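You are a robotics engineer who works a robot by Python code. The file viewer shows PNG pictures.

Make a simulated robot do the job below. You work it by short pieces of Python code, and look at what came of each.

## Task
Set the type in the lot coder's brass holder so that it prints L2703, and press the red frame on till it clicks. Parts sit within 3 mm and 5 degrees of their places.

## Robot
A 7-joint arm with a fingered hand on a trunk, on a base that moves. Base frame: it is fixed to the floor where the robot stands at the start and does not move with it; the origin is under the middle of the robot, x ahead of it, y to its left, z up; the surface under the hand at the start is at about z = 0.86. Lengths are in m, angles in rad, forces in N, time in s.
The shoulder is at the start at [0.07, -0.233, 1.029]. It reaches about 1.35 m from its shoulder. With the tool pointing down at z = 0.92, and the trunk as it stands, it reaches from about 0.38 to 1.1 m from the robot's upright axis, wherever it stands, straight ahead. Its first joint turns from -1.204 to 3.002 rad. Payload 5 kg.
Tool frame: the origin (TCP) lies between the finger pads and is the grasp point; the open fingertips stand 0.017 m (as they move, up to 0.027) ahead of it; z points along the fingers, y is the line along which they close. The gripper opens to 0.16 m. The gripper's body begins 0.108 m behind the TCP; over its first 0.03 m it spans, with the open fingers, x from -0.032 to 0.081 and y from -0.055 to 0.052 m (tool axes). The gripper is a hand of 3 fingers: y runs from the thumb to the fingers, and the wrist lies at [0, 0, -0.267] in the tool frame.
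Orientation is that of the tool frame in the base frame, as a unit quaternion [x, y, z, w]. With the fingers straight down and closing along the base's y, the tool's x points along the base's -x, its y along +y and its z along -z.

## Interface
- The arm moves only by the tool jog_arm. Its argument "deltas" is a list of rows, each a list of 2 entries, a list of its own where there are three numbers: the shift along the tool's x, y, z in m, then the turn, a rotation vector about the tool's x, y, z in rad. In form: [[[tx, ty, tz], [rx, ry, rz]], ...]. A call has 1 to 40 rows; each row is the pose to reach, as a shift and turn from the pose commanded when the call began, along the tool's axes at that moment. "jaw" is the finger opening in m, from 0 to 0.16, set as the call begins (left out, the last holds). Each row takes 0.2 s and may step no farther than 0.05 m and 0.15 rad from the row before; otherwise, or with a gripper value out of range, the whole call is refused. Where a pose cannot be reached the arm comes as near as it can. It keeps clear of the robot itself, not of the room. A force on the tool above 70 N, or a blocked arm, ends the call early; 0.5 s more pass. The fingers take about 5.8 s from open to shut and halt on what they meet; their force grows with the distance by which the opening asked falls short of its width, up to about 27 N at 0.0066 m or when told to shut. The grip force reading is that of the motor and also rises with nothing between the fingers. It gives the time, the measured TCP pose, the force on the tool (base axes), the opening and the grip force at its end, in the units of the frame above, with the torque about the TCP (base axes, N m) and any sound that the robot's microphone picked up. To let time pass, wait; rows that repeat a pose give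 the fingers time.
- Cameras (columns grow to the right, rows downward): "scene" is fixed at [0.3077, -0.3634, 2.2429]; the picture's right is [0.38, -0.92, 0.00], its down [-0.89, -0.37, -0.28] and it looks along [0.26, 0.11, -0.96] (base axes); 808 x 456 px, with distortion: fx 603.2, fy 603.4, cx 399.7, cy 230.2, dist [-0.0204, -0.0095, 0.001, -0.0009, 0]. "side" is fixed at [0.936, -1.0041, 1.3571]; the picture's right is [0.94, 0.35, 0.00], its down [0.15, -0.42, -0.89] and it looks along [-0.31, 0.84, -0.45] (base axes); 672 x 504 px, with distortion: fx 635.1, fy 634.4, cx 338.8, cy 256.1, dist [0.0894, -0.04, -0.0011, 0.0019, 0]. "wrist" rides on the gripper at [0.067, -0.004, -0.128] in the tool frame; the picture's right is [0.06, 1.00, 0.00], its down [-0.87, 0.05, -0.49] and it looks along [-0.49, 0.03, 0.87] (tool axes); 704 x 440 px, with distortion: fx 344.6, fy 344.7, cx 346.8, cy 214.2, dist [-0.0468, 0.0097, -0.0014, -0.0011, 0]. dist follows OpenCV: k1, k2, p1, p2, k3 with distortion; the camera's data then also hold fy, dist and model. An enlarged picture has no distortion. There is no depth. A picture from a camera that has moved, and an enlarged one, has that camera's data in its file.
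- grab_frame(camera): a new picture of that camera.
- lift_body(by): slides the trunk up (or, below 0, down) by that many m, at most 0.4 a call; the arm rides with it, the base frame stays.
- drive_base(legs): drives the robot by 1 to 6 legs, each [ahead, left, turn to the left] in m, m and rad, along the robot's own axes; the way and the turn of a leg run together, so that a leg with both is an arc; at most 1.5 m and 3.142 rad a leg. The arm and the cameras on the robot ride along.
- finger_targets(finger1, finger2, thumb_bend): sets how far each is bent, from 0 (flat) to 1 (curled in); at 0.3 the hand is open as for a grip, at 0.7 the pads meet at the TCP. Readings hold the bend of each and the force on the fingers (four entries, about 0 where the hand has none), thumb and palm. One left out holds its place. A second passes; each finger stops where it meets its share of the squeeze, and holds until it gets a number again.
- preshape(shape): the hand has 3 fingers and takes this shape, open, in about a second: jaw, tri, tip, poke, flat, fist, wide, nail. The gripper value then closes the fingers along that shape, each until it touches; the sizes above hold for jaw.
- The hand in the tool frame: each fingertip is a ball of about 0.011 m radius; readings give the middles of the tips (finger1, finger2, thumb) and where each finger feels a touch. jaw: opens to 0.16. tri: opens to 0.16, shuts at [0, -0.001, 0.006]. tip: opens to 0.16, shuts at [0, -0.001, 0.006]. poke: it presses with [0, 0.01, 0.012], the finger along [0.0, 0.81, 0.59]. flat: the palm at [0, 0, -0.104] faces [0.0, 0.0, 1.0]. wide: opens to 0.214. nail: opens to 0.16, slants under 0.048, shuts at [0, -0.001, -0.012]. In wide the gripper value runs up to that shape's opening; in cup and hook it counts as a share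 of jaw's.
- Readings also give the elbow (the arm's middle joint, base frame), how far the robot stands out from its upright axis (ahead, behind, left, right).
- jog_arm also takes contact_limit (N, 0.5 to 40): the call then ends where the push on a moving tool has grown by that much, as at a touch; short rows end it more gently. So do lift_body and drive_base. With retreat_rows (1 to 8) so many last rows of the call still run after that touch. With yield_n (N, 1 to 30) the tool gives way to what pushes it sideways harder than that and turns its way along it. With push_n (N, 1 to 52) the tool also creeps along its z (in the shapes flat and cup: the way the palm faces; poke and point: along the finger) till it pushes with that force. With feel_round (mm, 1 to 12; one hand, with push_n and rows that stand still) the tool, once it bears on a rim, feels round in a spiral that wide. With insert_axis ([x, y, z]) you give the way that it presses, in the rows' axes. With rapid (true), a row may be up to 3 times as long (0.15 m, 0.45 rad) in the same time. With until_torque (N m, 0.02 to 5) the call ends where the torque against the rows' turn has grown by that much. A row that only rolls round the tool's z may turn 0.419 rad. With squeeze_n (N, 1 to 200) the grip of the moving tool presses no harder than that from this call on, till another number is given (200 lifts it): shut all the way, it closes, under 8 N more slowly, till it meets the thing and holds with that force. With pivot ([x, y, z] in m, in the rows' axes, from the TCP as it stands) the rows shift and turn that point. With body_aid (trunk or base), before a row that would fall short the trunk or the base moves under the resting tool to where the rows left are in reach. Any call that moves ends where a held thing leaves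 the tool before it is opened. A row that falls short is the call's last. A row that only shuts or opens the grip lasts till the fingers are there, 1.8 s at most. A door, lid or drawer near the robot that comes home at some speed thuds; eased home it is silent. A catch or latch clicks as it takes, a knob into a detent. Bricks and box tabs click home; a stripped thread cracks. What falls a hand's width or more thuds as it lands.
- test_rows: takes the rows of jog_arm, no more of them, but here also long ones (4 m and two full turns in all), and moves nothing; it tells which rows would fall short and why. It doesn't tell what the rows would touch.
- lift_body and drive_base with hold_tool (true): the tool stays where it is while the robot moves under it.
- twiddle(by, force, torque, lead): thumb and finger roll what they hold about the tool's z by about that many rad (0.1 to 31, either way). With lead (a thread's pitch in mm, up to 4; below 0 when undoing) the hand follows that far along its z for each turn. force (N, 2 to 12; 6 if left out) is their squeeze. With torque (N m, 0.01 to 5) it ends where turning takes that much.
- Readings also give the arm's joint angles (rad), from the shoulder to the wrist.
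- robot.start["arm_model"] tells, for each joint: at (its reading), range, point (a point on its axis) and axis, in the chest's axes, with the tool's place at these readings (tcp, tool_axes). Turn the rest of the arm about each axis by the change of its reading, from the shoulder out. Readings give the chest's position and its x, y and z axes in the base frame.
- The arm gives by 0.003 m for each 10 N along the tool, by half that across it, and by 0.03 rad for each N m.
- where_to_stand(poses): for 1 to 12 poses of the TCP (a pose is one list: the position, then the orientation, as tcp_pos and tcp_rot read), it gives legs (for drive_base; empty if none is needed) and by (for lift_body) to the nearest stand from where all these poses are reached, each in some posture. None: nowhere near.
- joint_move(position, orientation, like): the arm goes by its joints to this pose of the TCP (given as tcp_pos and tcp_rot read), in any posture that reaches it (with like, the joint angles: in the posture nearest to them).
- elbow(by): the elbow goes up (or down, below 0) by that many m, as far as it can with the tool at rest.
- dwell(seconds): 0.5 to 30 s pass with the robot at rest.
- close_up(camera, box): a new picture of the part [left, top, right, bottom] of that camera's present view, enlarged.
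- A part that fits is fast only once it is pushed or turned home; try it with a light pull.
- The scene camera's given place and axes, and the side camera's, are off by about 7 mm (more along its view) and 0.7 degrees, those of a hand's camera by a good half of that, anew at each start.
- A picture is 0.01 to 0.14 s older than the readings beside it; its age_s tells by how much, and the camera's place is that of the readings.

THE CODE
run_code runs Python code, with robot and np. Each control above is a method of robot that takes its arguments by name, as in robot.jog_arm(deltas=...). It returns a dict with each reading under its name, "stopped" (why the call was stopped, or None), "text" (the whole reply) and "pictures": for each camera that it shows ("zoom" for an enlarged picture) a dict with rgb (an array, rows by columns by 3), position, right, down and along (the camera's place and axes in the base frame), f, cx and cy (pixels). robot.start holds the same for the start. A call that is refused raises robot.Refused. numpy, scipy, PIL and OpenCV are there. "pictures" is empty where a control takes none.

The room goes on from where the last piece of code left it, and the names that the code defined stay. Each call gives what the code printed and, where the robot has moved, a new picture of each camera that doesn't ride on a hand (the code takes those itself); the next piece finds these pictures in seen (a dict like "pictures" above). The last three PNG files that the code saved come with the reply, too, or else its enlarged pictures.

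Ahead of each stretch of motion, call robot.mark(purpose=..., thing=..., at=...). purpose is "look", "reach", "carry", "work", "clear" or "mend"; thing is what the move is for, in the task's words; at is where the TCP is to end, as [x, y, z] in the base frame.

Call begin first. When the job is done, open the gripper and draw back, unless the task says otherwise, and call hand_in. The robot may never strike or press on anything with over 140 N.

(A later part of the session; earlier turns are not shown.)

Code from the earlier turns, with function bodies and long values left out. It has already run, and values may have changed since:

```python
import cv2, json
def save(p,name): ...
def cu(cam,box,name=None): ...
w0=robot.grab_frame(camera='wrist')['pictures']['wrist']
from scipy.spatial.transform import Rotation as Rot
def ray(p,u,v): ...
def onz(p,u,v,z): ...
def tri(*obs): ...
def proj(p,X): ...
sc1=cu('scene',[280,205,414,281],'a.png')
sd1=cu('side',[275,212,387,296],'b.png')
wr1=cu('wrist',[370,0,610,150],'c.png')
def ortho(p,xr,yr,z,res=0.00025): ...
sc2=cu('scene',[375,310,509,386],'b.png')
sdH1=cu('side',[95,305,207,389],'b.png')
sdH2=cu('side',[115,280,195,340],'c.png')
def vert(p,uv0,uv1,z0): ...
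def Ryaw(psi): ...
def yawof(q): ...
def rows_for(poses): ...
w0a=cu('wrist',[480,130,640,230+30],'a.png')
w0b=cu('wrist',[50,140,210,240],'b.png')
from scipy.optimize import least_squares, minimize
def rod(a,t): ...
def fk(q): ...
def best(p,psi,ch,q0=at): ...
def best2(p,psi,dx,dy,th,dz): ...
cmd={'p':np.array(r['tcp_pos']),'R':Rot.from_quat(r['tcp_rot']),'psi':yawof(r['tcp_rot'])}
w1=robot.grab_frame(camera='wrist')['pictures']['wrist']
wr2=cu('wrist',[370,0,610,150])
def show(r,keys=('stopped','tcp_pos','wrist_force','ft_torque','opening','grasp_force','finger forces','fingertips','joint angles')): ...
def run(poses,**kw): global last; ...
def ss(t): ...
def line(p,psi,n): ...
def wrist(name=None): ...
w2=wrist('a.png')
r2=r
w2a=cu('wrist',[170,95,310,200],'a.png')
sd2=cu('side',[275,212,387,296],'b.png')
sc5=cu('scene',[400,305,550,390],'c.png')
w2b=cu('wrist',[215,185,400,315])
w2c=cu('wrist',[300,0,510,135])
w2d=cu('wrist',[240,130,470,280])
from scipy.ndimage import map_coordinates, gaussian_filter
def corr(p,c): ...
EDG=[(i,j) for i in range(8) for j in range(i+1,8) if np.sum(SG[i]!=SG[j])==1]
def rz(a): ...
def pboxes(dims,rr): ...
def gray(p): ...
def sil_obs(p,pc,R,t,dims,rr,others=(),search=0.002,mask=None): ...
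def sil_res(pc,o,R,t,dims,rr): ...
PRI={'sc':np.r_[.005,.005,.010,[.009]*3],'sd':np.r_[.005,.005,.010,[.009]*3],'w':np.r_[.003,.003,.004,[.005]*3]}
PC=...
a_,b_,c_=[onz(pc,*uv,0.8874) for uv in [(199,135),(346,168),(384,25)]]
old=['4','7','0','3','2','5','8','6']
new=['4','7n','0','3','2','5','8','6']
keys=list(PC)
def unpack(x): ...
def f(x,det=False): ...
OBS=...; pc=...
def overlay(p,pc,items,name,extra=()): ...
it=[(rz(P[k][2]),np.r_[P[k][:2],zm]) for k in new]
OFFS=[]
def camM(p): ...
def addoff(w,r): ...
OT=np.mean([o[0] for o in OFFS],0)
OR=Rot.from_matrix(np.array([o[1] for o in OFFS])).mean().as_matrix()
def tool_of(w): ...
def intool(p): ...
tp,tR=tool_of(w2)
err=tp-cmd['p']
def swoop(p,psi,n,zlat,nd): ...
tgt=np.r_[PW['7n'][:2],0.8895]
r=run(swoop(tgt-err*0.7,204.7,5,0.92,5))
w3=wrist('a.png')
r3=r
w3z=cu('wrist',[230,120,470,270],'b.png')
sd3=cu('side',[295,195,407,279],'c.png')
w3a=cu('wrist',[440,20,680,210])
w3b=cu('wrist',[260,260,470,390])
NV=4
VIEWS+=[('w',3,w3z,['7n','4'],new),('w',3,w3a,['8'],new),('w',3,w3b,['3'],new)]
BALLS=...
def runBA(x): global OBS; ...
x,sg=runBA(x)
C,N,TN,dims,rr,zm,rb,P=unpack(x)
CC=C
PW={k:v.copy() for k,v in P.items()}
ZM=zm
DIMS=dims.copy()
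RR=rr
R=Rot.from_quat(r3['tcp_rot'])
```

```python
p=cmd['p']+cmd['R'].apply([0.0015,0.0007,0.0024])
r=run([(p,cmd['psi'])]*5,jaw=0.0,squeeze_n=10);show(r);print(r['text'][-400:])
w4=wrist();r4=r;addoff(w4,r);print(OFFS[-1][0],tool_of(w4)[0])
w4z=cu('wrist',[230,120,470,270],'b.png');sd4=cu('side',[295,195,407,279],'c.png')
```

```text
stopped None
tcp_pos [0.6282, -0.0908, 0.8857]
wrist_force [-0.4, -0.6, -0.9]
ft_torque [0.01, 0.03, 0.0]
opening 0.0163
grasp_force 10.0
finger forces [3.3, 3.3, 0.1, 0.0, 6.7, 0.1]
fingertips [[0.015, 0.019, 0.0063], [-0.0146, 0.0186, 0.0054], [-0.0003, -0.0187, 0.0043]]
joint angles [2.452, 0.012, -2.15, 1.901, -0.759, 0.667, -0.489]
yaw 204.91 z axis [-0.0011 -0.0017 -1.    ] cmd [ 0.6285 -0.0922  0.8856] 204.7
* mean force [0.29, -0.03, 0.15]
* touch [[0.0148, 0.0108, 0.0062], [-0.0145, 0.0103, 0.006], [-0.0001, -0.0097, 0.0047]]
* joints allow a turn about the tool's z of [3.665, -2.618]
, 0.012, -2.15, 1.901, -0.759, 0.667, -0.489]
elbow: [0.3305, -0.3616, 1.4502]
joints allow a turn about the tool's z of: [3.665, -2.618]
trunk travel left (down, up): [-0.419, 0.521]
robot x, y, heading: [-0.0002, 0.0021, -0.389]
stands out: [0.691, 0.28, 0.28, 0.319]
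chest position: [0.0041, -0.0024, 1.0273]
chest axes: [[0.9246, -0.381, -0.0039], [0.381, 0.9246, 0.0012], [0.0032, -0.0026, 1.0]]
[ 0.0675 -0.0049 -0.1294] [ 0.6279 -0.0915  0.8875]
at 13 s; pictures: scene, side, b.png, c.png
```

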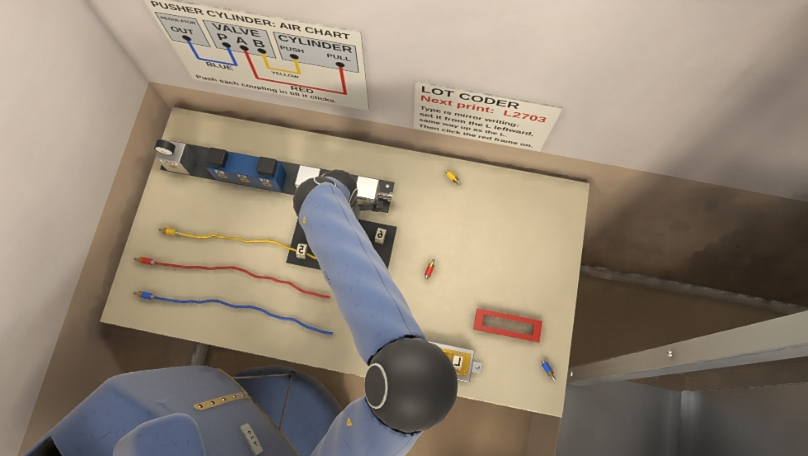

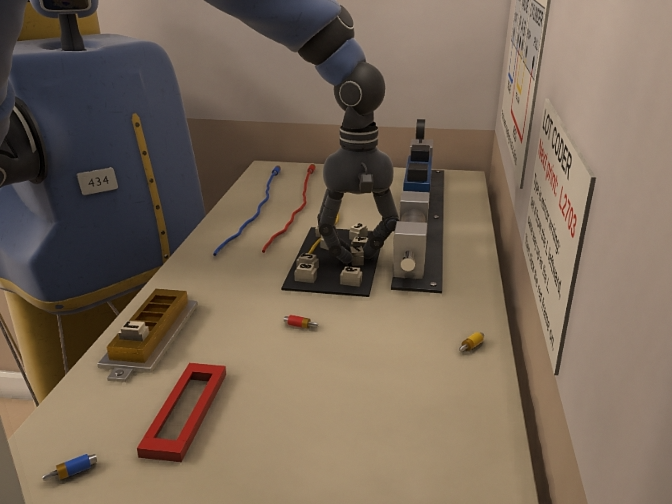

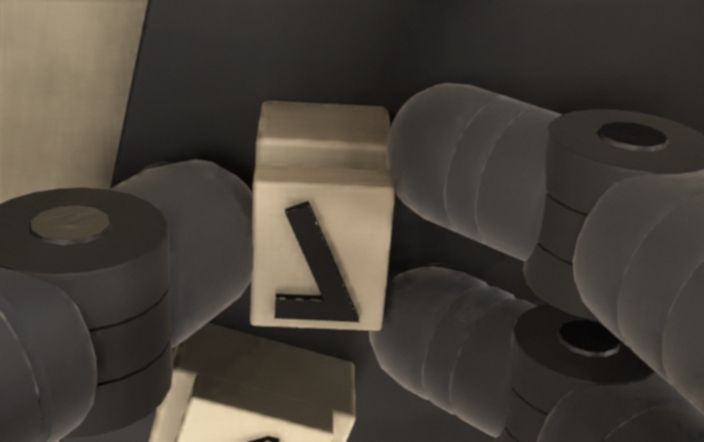

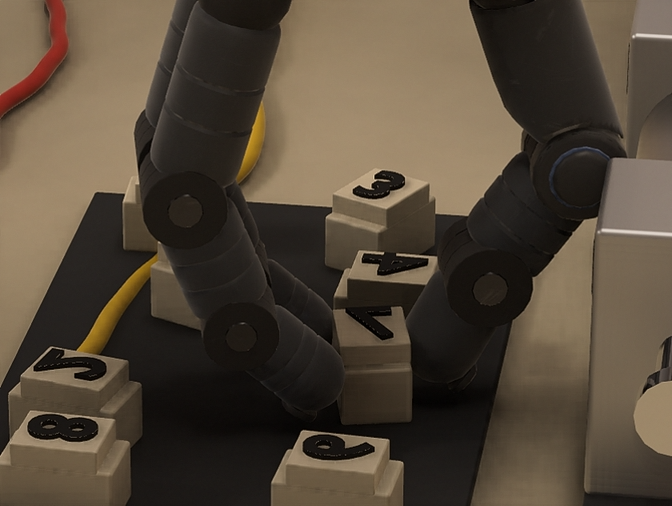

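```python
c5=corr(sc5,CC['sc']);c2=corr(sc2,CC['sc']);h1=corr(sdH1,CC['sd']);h2=corr(sdH2,CC['sd'])
Q=[]
for o in [((c2,179,182),(h2,597,92)),((c2,155,310),(h2,337,72)),((c5,362,372),(h1,73,248)),((c5,382,261),(h1,286,266)),((c2,220,213),(h2,517,138)),((c2,205,298),(h2,338,124))]:
    t=tri(*o);print(t);Q.append(t[0])
Q=np.array(Q);hc=Q[:4].mean(0);d=(Q[0]+Q[1]-Q[2]-Q[3])/2;hy=np.arctan2(d[1],d[0])-np.pi/2
print(hc,np.degrees(hy),np.linalg.norm(d),np.linalg.norm(Q[0]-Q[1]))
for uv in [(338,124),(517,138),(289,185),(469,202),(283,192),(464,209),(229,258),(415,273),(223,266),(411,281),(355,350),(351,358)]:
    print(rz(hy).T@(onz(h2,*uv,hc[2])-hc))
for uv in [(64,216),(113,225),(119,226),(169,236),(175,237),(225,248),(231,249),(282,259),(211,326),(268,337),(311,302)]:
    print('s',rz(hy).T@(onz(c5,*uv,hc[2]+(0.016 if uv[0]==311 else 0))-hc))
```

```text
(array([ 0.4387, -0.3157,  0.8903]), [0.0003, 0.0003])
(array([ 0.3916, -0.3261,  0.8905]), [0.0003, 0.0003])
(array([ 0.424 , -0.4742,  0.8907]), [0.0004, 0.0004])
(array([ 0.4703, -0.4647,  0.8909]), [0.0005, 0.0005])
(array([ 0.4343, -0.3344,  0.8902]), [0.0004, 0.0004])
(array([ 0.4029, -0.3416,  0.8906]), [0.0002, 0.0002])
[ 0.4312 -0.3952  0.8906] 12.143306393986137 0.15192085574621877 0.048244877060642365
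[-0.0162  0.0584  0.    ]
[0.0166 0.0583 0.    ]
[-0.0162  0.0374  0.    ]
[0.0165 0.0364 0.    ]
[-0.0162  0.035   0.    ]
[0.0166 0.0341 0.    ]
[-0.0164  0.0132  0.    ]
[0.0163 0.0132 0.    ]
[-0.0163  0.0106  0.    ]
[0.0167 0.0107 0.    ]
[ 0.0159 -0.0109  0.    ]
[ 0.0162 -0.0133  0.    ]
s [0.0158 0.0582 0.    ]
s [0.0161 0.0372 0.    ]
s [0.0162 0.0347 0.    ]
s [0.0162 0.0133 0.    ]
s [0.0163 0.0107 0.    ]
s [ 0.0158 -0.0107  0.    ]
s [ 0.0159 -0.0133  0.    ]
s [ 0.0159 -0.0351  0.    ]
s [-0.0169 -0.0106  0.    ]
s [-0.0168 -0.0347  0.    ]
s [-0.0006 -0.0487  0.016 ]
at 13 s; pictures: none, as the robot has not moved
```

```python
HC=hc.copy();HY=hy
def arc(p,psi,ztop,nup=5,nlat=14,ndn=5,lead=3,tail=1):
    """rise, cross and sink in one flowing path"""
    p0=cmd['p'];a0=cmd['psi'];p=np.array(p);N=lead+nlat+tail;out=[]
    for i in range(1,N+1):
        s=ss((i-lead)/nlat);z=p0[2]+(ztop-p0[2])*ss(i/nup)+(p[2]-ztop)*ss((i-(N-ndn))/ndn)
        out.append((np.r_[(p0+(p-p0)*s)[:2],z],a0+(psi-a0)*s))
    return out
robot.mark(purpose='carry',thing='type 7',at=[HC[0],HC[1],0.909])
r=run(arc([HC[0],HC[1],0.9265],102.0,0.95,nlat=19));show(r)
w5=wrist('a.png');r5=r;addoff(w5,r);print(OFFS[-1][0],tool_of(w5)[0])
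w5z=cu('wrist',[220,105,476,265],'b.png');sd5=cu('side',[90,255,220,355],'c.png')
```

```text
stopped None
tcp_pos [0.4313, -0.394, 0.9263]
wrist_force [0.5, 0.0, -0.6]
ft_torque [-0.01, 0.01, 0.02]
opening 0.0169
grasp_force 10.0
finger forces [4.4, 4.4, 0.0, 0.0, 9.0, 0.1]
fingertips [[0.015, 0.019, 0.0063], [-0.0146, 0.0186, 0.0054], [-0.0003, -0.0187, 0.0043]]
joint angles [2.529, 0.709, -2.136, 2.295, -1.199, 0.588, 0.888]
yaw 102.29 z axis [ 0.0022 -0.0018 -1.    ] cmd [ 0.4312 -0.3952  0.9265] 102.0
* touch [[0.0154, 0.0105, 0.0058], [-0.0153, 0.0098, 0.006], [0.0, -0.0098, 0.0045]]
* joints allow a turn about the tool's z of [2.094, -3.84]
[ 0.0658 -0.0049 -0.1282] [ 0.432  -0.3932  0.9267]
at 18 s; pictures: scene, side, a.png, b.png, c.png
```

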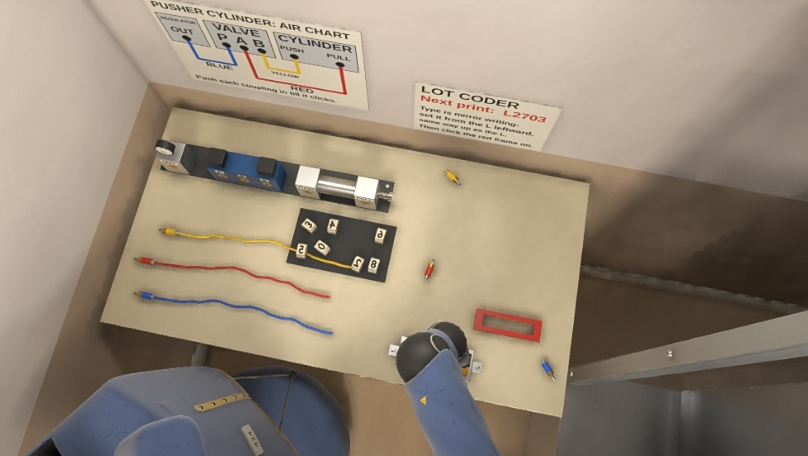

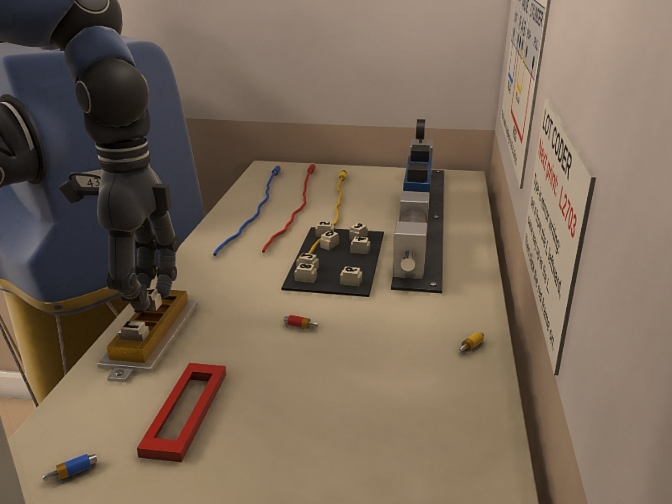

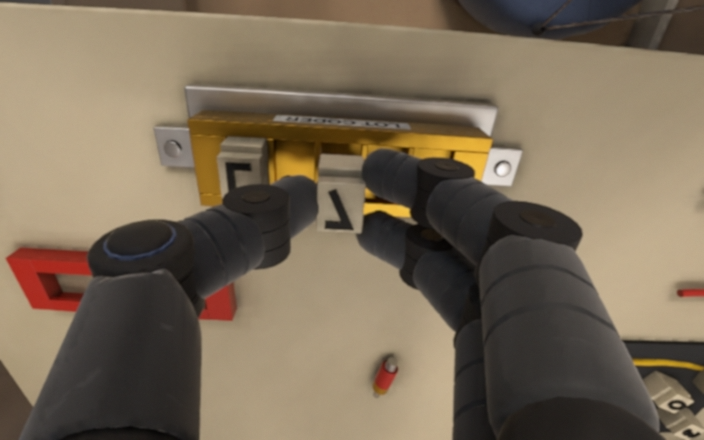

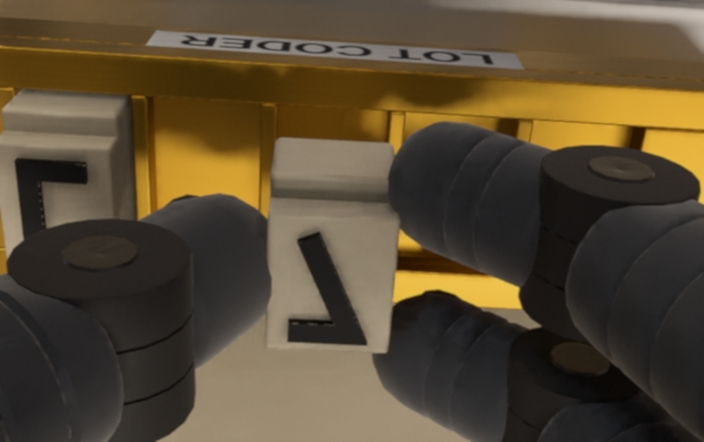

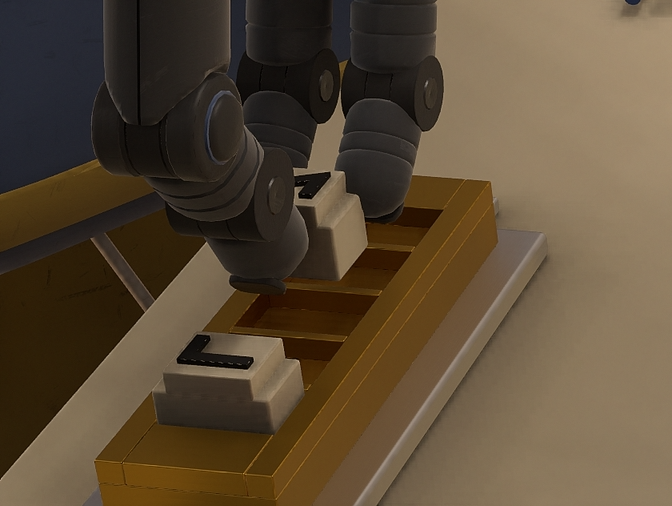

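```python
w5a=cu('wrist',[175,100,375,225],'a.png');w5b=cu('wrist',[310,112,510,237],'b.png');sd5b=cu('side',[98,280,210,364],'c.png')
```

```text
at 18 s; pictures: a.png, b.png, c.png
```

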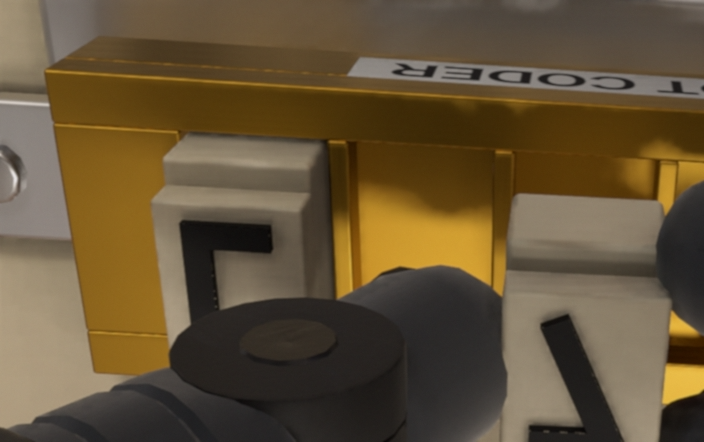

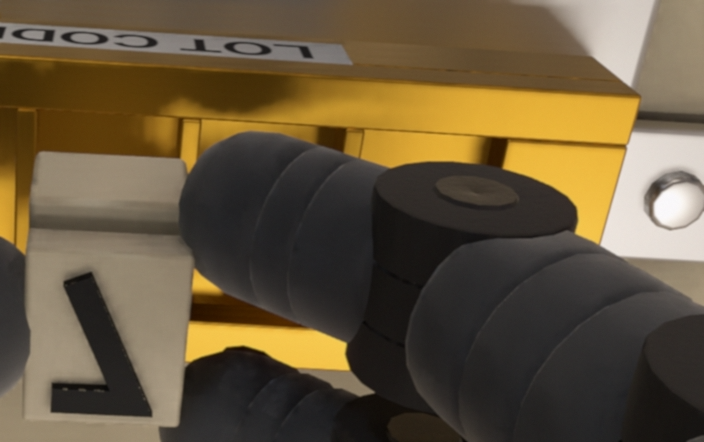

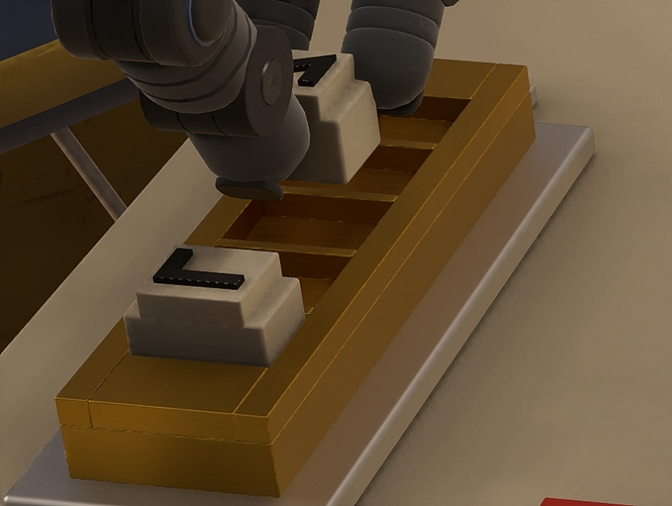

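```python
def blue(p):
    p['_g']=gaussian_filter(p['rgb'][...,2].astype(float),0.8)*0.85;return p
def HP(a,b,hd):
    """holder point from nominal mm, with fitted sizes"""
    xo,yo,xi,dv=hd
    X={24:xo,16.5:xi}.get(abs(a),abs(a)*1e-3)*np.sign(a)
    Y={76:yo,58.7:0.06-dv,37.25:0.036+dv,34.75:0.036-dv,13.25:0.012+dv,10.75:0.012-dv}.get(abs(b),abs(b)*1e-3)*np.sign(b)
    return np.array([X,Y,0])
SIDEPTS=[(sd5b,uv,ab) for uv,ab in [((55,398),(-24,-76)),((267,416),(24,-76)),((88,401),(-16.5,-76)),((234,413),(16.5,-76)),((528,66),(24,76)),((498,64),(16.5,76)),((471,99),(16.5,58.7)),((398,195),(16.5,13.25)),((394,201),(16.5,10.75)),((355,250),(16.5,-10.75)),((352,256),(16.5,-13.25)),((217,245),(-16.5,-13.25))]]+[(sdH2,uv,ab) for uv,ab in [((337,72),(-24,76)),((597,92),(24,76)),((338,124),(-16.5,58.7)),((289,185),(-16.5,37.25)),((283,192),(-16.5,34.75)),((229,258),(-16.5,13.25)),((223,266),(-16.5,10.75))]]
WP=[(w5a,uv,ab) for uv,ab in [((46,69),(-24,-76)),((55,123),(-16.5,-76)),((88,329),(16.5,-76)),((95,373),(24,-76)),((179,130),(-16.5,-58.7)),((329,140),(-16.5,-37.25)),((347,141),(-16.5,-34.75)),((496,150),(-16.5,-13.25)),((514,151),(-16.5,-10.75)),((659,160),(-16.5,10.75)),((677,161),(-16.5,13.25))]]+[(w5b,uv,ab) for uv,ab in [((17,108),(-16.5,-13.25)),((35,109),(-16.5,-10.75)),((182,118),(-16.5,10.75)),((200,119),(-16.5,13.25)),((346,127),(-16.5,34.75)),((364,128),(-16.5,37.25)),((507,138),(-16.5,58.7)),((628,145),(-16.5,76)),((641,96),(-24,76))]]
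def fh(y):
    hd=np.r_[y[4],0.076,y[5:7]];res=[y[7:13]/np.r_[[.002]*3,[.002]*3],y[13:16]/0.003]
    for L,c in ((WP,CC['w']+np.r_[0,0,0,y[13:16]]),(SIDEPTS,CC['sd']+y[7:13])):
        for p,uv,ab in L: res.append(proj(corr(p,c),rz(y[3])@HP(*ab,hd)+y[:3])[0]-uv)
    return np.concatenate(res)
s=least_squares(fh,np.r_[HC,HY,0.024,0.0165,0.00125,np.zeros(9)],x_scale=0.001);y=s.x
print(y[:3],np.degrees(y[3]),y[4:7]*1e3,y[7:],np.sqrt(np.mean(s.fun**2)))
HC=y[:3].copy();HY=y[3];HD=np.r_[y[4],0.076,y[5:7]];CSD=CC['sd']+y[7:13];cw5=CC['w']+np.r_[0,0,0,y[13:16]]
def fit_piece(views,t,yaw,tilt=0.02,z=None,verbose=True,searches=(0.002,0.001,0.0006)):
    y=np.r_[t,0,0,yaw]
    RM=lambda y: cv2.Rodrigues(np.r_[y[3:5],0])[0]@rz(y[5])
    for srch in searches:
        ob=[(pc,sil_obs(p,pc,RM(y),y[:3],DIMS,RR,(),srch,m)) for p,pc,m in views];ob=[o for o in ob if len(o[1])]
        g=lambda y: np.concatenate([sil_res(pc,o,RM(y),y[:3],DIMS,RR)/0.00015 for pc,o in ob]+[y[3:5]/tilt]+([np.full(30,(y[2]-z)/0.001)] if z else []))
        s=least_squares(g,y,x_scale=0.001,loss='cauchy');y=s.x
    if verbose: print('fit n',[len(o[1]) for o in ob],'med',round(np.median(np.abs(s.fun))*0.15,3),'t',y[:3],'tilt',np.degrees(y[3:5]).round(2),'yaw',round(np.degrees(y[5]),2))
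    return RM(y),y[:3]
tp,tR=tool_of(w5);t0=tp+tR@[0,0,0.022]
def rel(R,t,k): print('   to pocket',k,(rz(HY).T@(t-HC)-[0,0.024*(k-2),0])*1e3,'dyaw',round(np.degrees(np.arctan2(R[1,0],R[0,0])-HY),2))
vw=(blue(w5z),corr(w5z,cw5),None);vs=(blue(sd5b),corr(sd5b,CSD),lambda uv:uv[0]<308)
R,t=fit_piece([vw],t0,HY);rel(R,t,2)
R,t=fit_piece([vw,vs],t,HY);rel(R,t,2)
def hlines():
    L=[]
    for a in(-24,-16.5,16.5,24): L.append(((a,-76),(a,76)))
    for b in(76,58.7,37.25,34.75,13.25,10.75):
        for s_ in(-1,1): L.append(((-16.5,s_*b),(16.5,s_*b)))
    return [tuple(rz(HY)@HP(*ab,HD)+HC for ab in l) for l in L]
overlay(w5z,vw[1],[(R,t)],'a.png',hlines());overlay(sd5b,vs[1],[(R,t)],'b.png',hlines())
print('in tool',tR.T@(t-tp))
R4,t4=fit_piece([(w4z,corr(w4z,CC['w']),None)],np.r_[PW['7n'][:2],ZM],PW['7n'][2]);a_,b_=tool_of(w4);print('in tool at pick',b_.T@(t4-a_))
```

```text
[ 0.4328 -0.3951  0.8889] 11.9114246547881 [24.0653 16.4197  1.334 ] [ 0.0012  0.0019 -0.0002  0.0004  0.0004 -0.0006  0.0013 -0.0025 -0.    ] 0.7985170591378197
fit n [38] med 0.089 t [ 0.4337 -0.3944  0.9015] tilt [-0.92 -0.45] yaw 13.07
   to pocket 2 [ 1.023   0.4832 12.6404] dyaw 1.16
fit n [48, 15] med 0.118 t [ 0.4325 -0.3949  0.905 ] tilt [-1.72 -1.05] yaw 12.66
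   to pocket 2 [-0.1875  0.1814 16.0779] dyaw 0.76
in tool [-0.0002 -0.0018  0.0218]
fit n [51] med 0.025 t [ 0.6291 -0.0906  0.8652] tilt [-0.71 -1.2 ] yaw 114.81
in tool at pick [-0.0003 -0.0015  0.0223]
at 18 s; pictures: a.png, b.png
```

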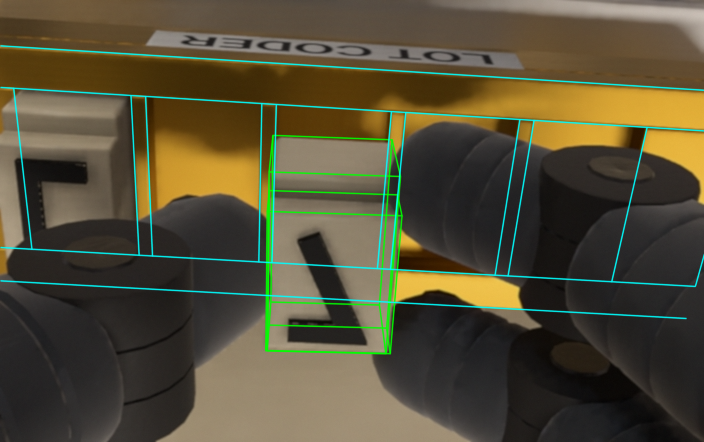

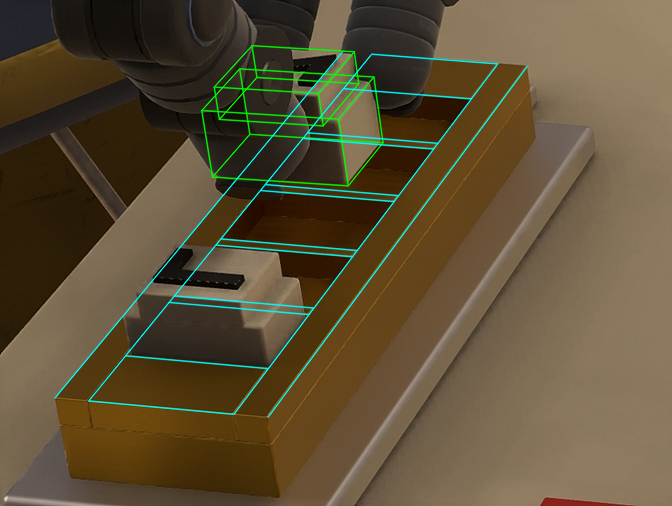

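```python
def nr(p,uv): return (np.array(uv,float)-[p['cx'],p['cy']])/p['f']
print((nr(w5z,[(297,237),(320,232),(366,345),(288,340)])-nr(w4z,[(285,208),(309,202),(357,321),(276,317)]))*145)
p=cmd['p']+rz(HY)@[0.0001,-0.0002,-0.0135]
r=run(line(p,cmd['psi']-0.5,4));show(r)
w6=wrist();r6=r;addoff(w6,r);print(OFFS[-1][0],tool_of(w6)[0])
w6a=cu('wrist',[160,105,372,237],'a.png');w6b=cu('wrist',[310,118,522,250],'b.png');sd6=cu('side',[98,280,210,364],'c.png')
```

```text
[[0.3187 0.0609]
 [0.4017 0.1561]
 [0.5677 0.4065]
 [0.2297 0.2124]]
stopped None
tcp_pos [0.4318, -0.3938, 0.913]
wrist_force [0.6, 0.3, -0.2]
ft_torque [0.0, -0.04, 0.01]
opening 0.0169
grasp_force 10.5
finger forces [4.4, 4.4, 0.0, 0.0, 8.9, 0.1]
fingertips [[0.015, 0.019, 0.0063], [-0.0146, 0.0186, 0.0054], [-0.0003, -0.0187, 0.0043]]
joint angles [2.517, 0.707, -2.152, 2.304, -1.182, 0.565, 0.904]
yaw 101.71 z axis [-0.0002  0.002  -1.    ] cmd [ 0.4313 -0.3953  0.913 ] 101.5
* touch [[0.0155, 0.0096, 0.0056], [-0.0154, 0.01, 0.0063], [0.0002, -0.0093, 0.0051]]
* joints allow a turn about the tool's z of [2.094, -3.84]
[ 0.0658 -0.0053 -0.1287] [ 0.4328 -0.3938  0.914 ]
at 19 s; pictures: scene, side, a.png, b.png, c.png
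```

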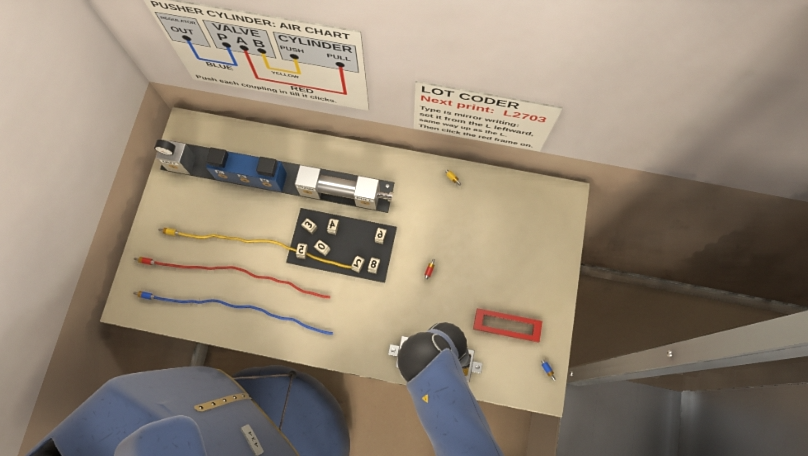

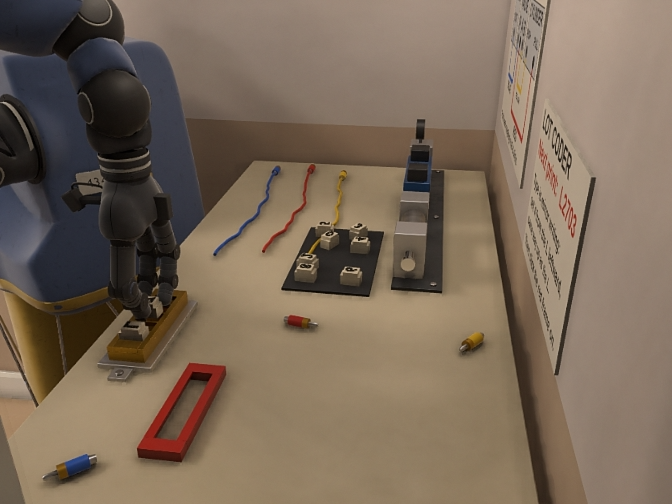

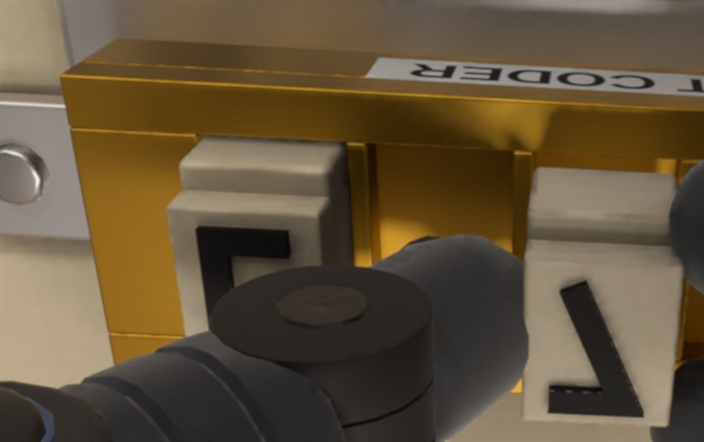

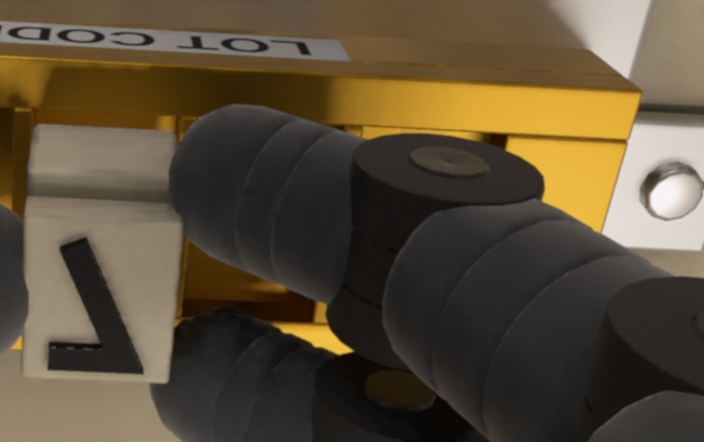

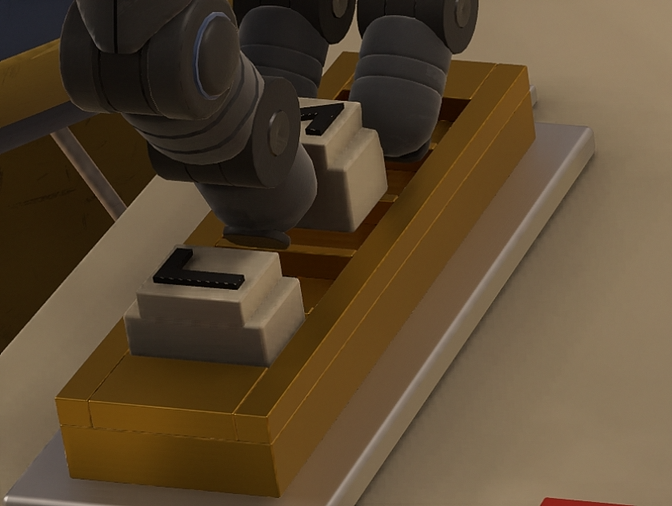

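```python
def fit_cam(WP):
    def g(c): return np.concatenate([proj(corr(p,CC['w']+c),rz(HY)@HP(*ab,HD)+HC)[0]-uv for p,uv,ab in WP]+[c/np.r_[[.002]*3,[.003]*3]])
    s=least_squares(g,np.zeros(6),x_scale=0.001,loss='soft_l1');print('cam',s.x,np.sqrt(np.mean(s.fun**2)).round(2));return CC['w']+s.x
WP6=[(w6a,uv,ab) for uv,ab in [((61,74),(-24,-76)),((70,128),(-16.5,-76)),((108,332),(16.5,-76)),((197,133),(-16.5,-58.7)),((347,142),(-16.5,-37.25)),((365,143),(-16.5,-34.75)),((514,150),(-16.5,-13.25)),((533,151),(-16.5,-10.75)),((677,159),(-16.5,10.75))]]+[(w6b,uv,ab) for uv,ab in [((13,107),(-16.5,-13.25)),((32,108),(-16.5,-10.75)),((178,115),(-16.5,10.75)),((362,126),(-16.5,37.25)),((507,133),(-16.5,58.7)),((628,140),(-16.5,76)),((643,91),(-24,76))]]
cw=fit_cam(WP6)
DIMS=np.array([0.0321,0.0201,0.017,0.0243,0.0232]);RR=0.0011
tp,tR=tool_of(w6);t0=tp+tR@[0,-0.0015,0.022]
vw=(blue(w6b),corr(w6b,cw),None);vs=(blue(sd6),corr(sd6,CSD),lambda uv:uv[0]<318)
R,t=fit_piece([vw,vs],t0,HY);rel(R,t,2)
overlay(w6b,vw[1],[(R,t)],'a.png',hlines());overlay(sd6,vs[1],[(R,t)],'b.png',hlines())
```

```text
cam [-0.0002 -0.0002 -0.0002  0.0006 -0.0009 -0.0002] 1.17
fit n [40, 19] med 0.048 t [ 0.4329 -0.3952  0.8928] tilt [-0.91 -0.03] yaw 12.07
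   to pocket 2 [ 0.0907 -0.1914  3.9135] dyaw 0.16
at 19 s; pictures: a.png, b.png
```

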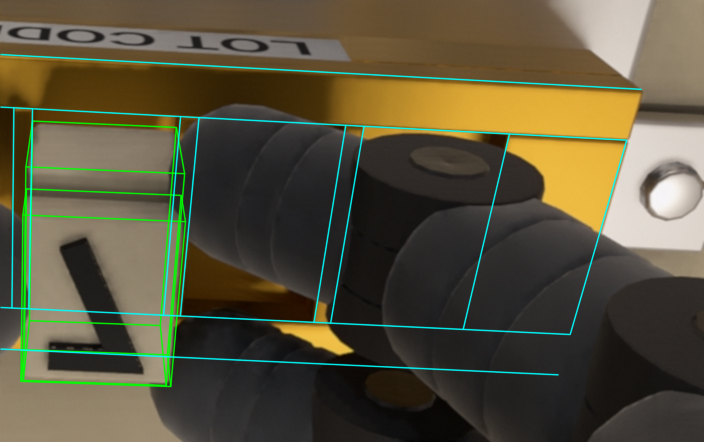

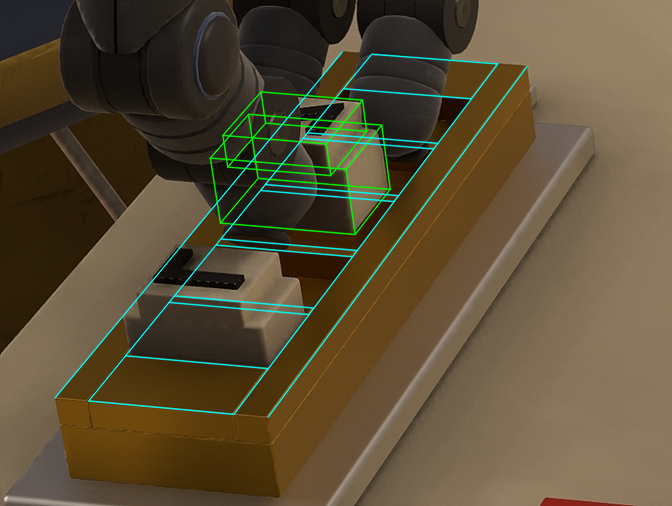

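```python
def down(dz,dxy=(0,0),dpsi=0,step=0.001,nlat=2,**kw):
    n=int(np.ceil(dz/step));p0=cmd['p'].copy();a0=cmd['psi']
    return run([(p0+np.r_[np.array(dxy)*min(1,i/nlat),-dz*i/n],a0+dpsi*min(1,i/nlat)) for i in range(1,n+1)],**kw)
r=down(0.0082,contact_limit=3);show(r)
w7=wrist();addoff(w7,r);print(OFFS[-1][0],tool_of(w7)[0])
w7b=cu('wrist',[230,118,442,250],'b.png');sd7=cu('side',[98,280,210,364],'c.png')
```

```text
stopped stopped in row 9: the force on the tool changed by as much as was asked; the commanded pose now lies on the row's line, as far along as the tool got
tcp_pos [0.4308, -0.3938, 0.9068]
wrist_force [0.5, 0.2, 0.6]
ft_torque [0.01, 0.0, -0.04]
opening 0.0169
grasp_force 10.3
finger forces [5.6, 5.0, 0.0, 0.0, 9.1, 0.0]
fingertips [[0.015, 0.019, 0.0063], [-0.0146, 0.0186, 0.0054], [-0.0003, -0.0187, 0.0043]]
joint angles [2.506, 0.709, -2.152, 2.307, -1.178, 0.553, 0.909]
yaw 101.71 z axis [-0.0004  0.004  -1.    ] cmd [ 0.4308 -0.3938  0.9068] 101.71
* touch [[0.015, 0.0114, 0.0081], [-0.0146, 0.0106, 0.0073], [-0.0003, -0.0106, 0.0046]]
* joints allow a turn about the tool's z of [2.094, -3.84]
* stopped in row 9 the force on the tool changed by as much as was asked; the commanded pose now lies on the row's line, as far along as the tool got
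[ 0.0652 -0.0055 -0.1286] [ 0.4325 -0.3941  0.9078]
at 21 s; pictures: scene, side, b.png, c.png
```

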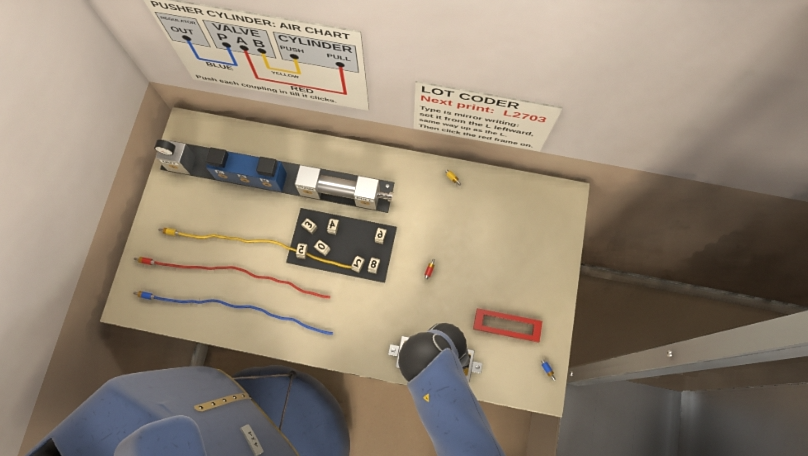

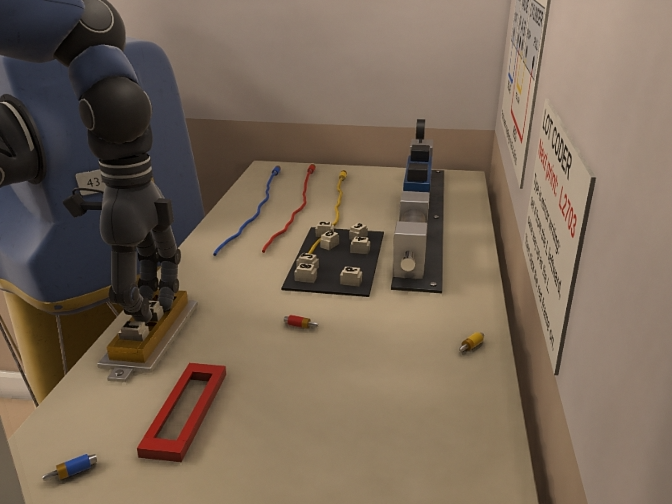

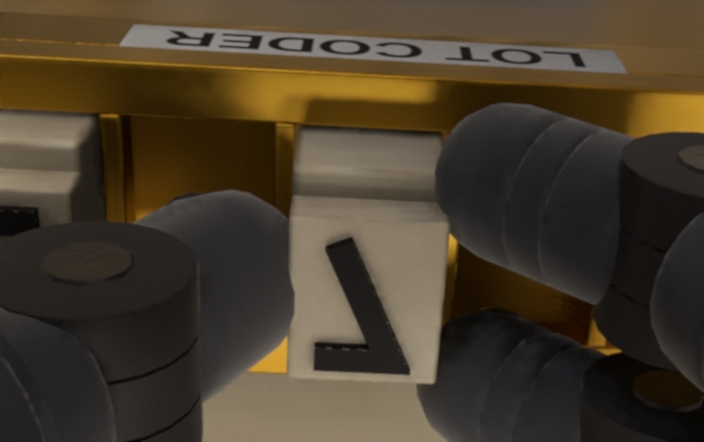

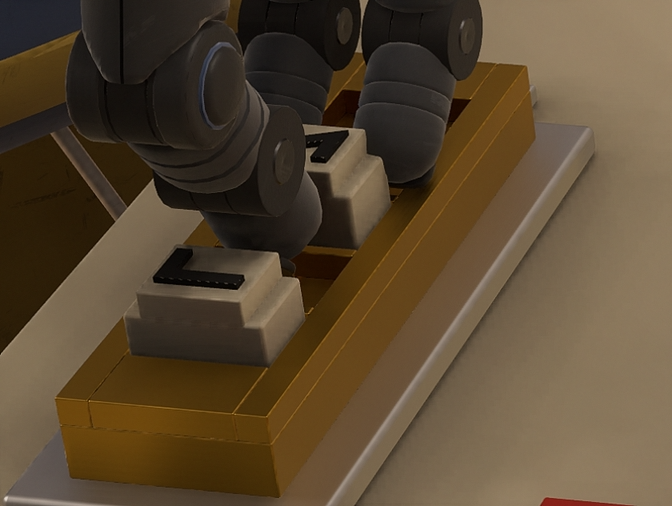

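```python
cmd.update(p=np.array([0.4313,-0.3953,0.9065]),psi=101.5,R=Ryaw(101.5))
robot.mark(purpose='clear',thing='type 7',at=cmd['p'].tolist())
r=run([(cmd['p']+[0,0,0.0003],cmd['psi'])]*2,jaw=0.026);show(r)
w7b=cu('wrist',[230,118,442,250],'b.png');sd7=cu('side',[98,280,210,364],'c.png')
```

```text
stopped None
tcp_pos [0.4314, -0.393, 0.9073]
wrist_force [-1.0, 2.7, 1.0]
ft_torque [-0.01, 0.03, 0.01]
opening 0.0263
grasp_force 0.1
finger forces [0.0, 0.0, 0.0, 0.1, 2.2, 0.0]
fingertips [[0.0147, 0.023, 0.0057], [-0.0149, 0.0227, 0.0053], [-0.0001, -0.0238, 0.0036]]
joint angles [2.506, 0.709, -2.15, 2.307, -1.18, 0.553, 0.908]
yaw 101.71 z axis [-0.0002  0.002  -1.    ] cmd [ 0.4313 -0.3953  0.9068] 101.5
* touch [None, None, [0.0003, -0.037, 0.0032]]
* joints allow a turn about the tool's z of [2.094, -3.84]
at 23 s; pictures: scene, side, b.png, c.png
```

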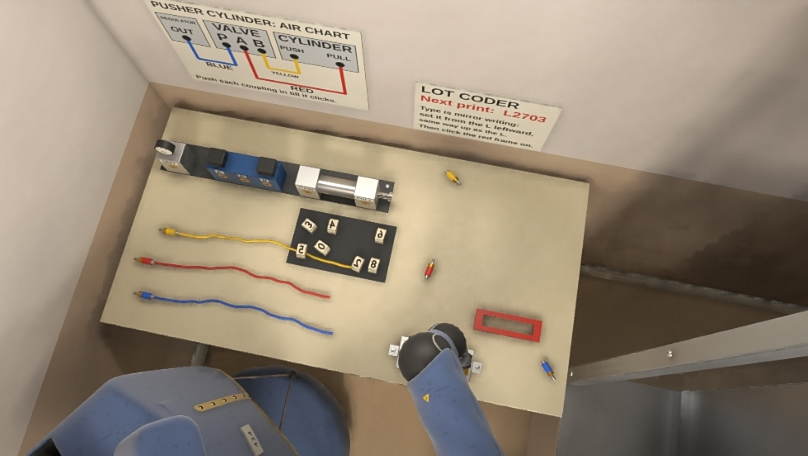

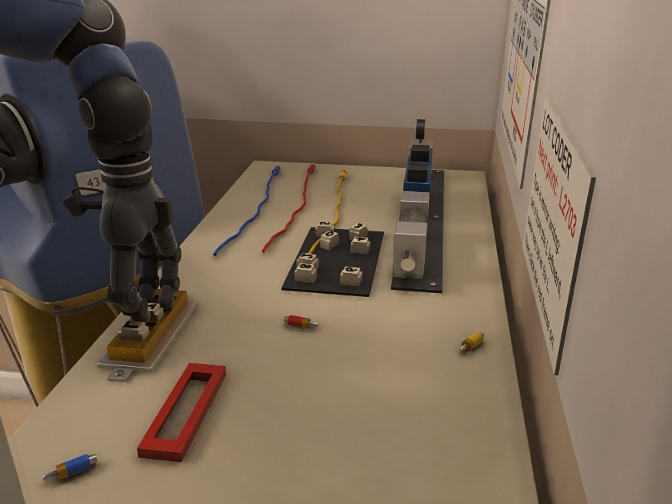

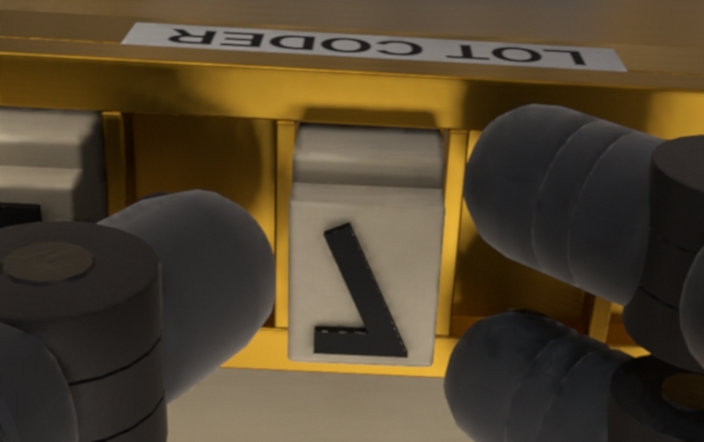

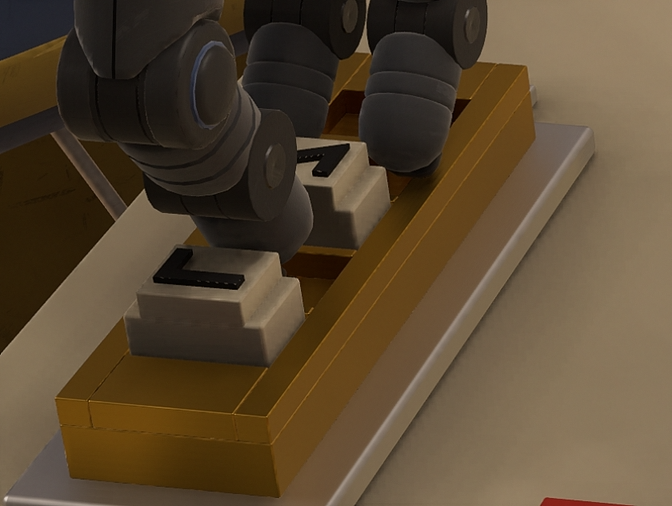

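```python
for cam,v,p,rd,i,pts in BALLS:
    if cam=='w' and v in(2,3):
        pc=intool(p);g=lambda c:[np.linalg.norm(np.cross(np.r_[c,rd['fingertips'][i][2]]-pc['position'],ray(pc,*uv)[1]))-0.0105 for uv in pts]
        print(v,i,least_squares(g,rd['fingertips'][i][:2],x_scale=0.001).x)
sc6=cu('scene',[280,205,414,281]);sd8=cu('side',[275,212,387,296])
for k in '203':
    R,t=fit_piece([(sc6,corr(sc6,CC['sc']),None)],np.r_[PW[k][:2],ZM],PW[k][2],tilt=0.001,z=ZM);print(k,t[:2]-PW[k][:2])
robot.mark(purpose='reach',thing='type 2',at=[*PW['2'][:2],0.889])
P_=arc([PW['2'][0],PW['2'][1]-0.001,0.922],178.5,0.95,nup=6,nlat=15,lead=4)
sh=rz(HY)@[0,0.0009,0]
P_=[(p+sh*(1-ss((i-4)/5)),a) for i,(p,a) in enumerate(P_)]
r=run(P_);show(r)
w8=wrist('a.png');addoff(w8,r);print(OFFS[-1][0],tool_of(w8)[0])
w8z=cu('wrist',[240,85,452,217],'b.png');sd9=cu('side',[98,280,210,364],'c.png')
R,t=fit_piece([(w8z,corr(w8z,CC['w']),None)],np.r_[PW['2'][:2],ZM],PW['2'][2],tilt=0.001,z=ZM,searches=(0.003,0.0015,0.0006))
a_,b_=tool_of(w8);print('in tool',b_.T@(t-a_))
```

```text
2 0 [0.0147 0.0273]
2 1 [-0.0157  0.0273]
2 2 [-0.0003 -0.0293]
3 0 [0.015  0.0272]
3 1 [-0.0158  0.0273]
3 2 [ 0.     -0.0292]
fit n [44] med 0.014 t [ 0.5607 -0.1442  0.866 ] tilt [-0.4   0.01] yaw -1.69
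2 [-0.     -0.0001]
fit n [44] med 0.012 t [ 0.5631 -0.0493  0.866 ] tilt [-0.01  0.37] yaw 77.06
0 [-0.0001  0.    ]
fit n [45] med 0.005 t [0.6    0.0019 0.866 ] tilt [-0.    0.43] yaw -104.12
3 [-0. -0.]
stopped None
tcp_pos [0.5617, -0.1441, 0.922]
wrist_force [0.0, 0.4, 0.0]
ft_torque [0.03, -0.02, 0.02]
opening 0.0261
grasp_force 0.0
finger forces [0.1, 0.0, 0.0, 0.0, 0.0, 0.0]
fingertips [[0.0147, 0.023, 0.0057], [-0.0149, 0.0227, 0.0053], [0.0, -0.0252, 0.0045]]
joint angles [2.428, 0.208, -2.002, 2.051, -0.967, 0.634, -0.08]
yaw 178.54 z axis [ 0.0028 -0.     -1.    ] cmd [ 0.5607 -0.1451  0.922 ] 178.5
* joints allow a turn about the tool's z of [3.142, -3.142]
[ 0.0677 -0.005  -0.128 ] [ 0.5609 -0.1454  0.9221]
fit n [47] med 0.021 t [ 0.5608 -0.1458  0.8661] tilt [-0.02  0.  ] yaw -1.59
in tool [0.0002 0.0002 0.0561]
at 27 s; pictures: scene, side, a.png, b.png, c.png
```

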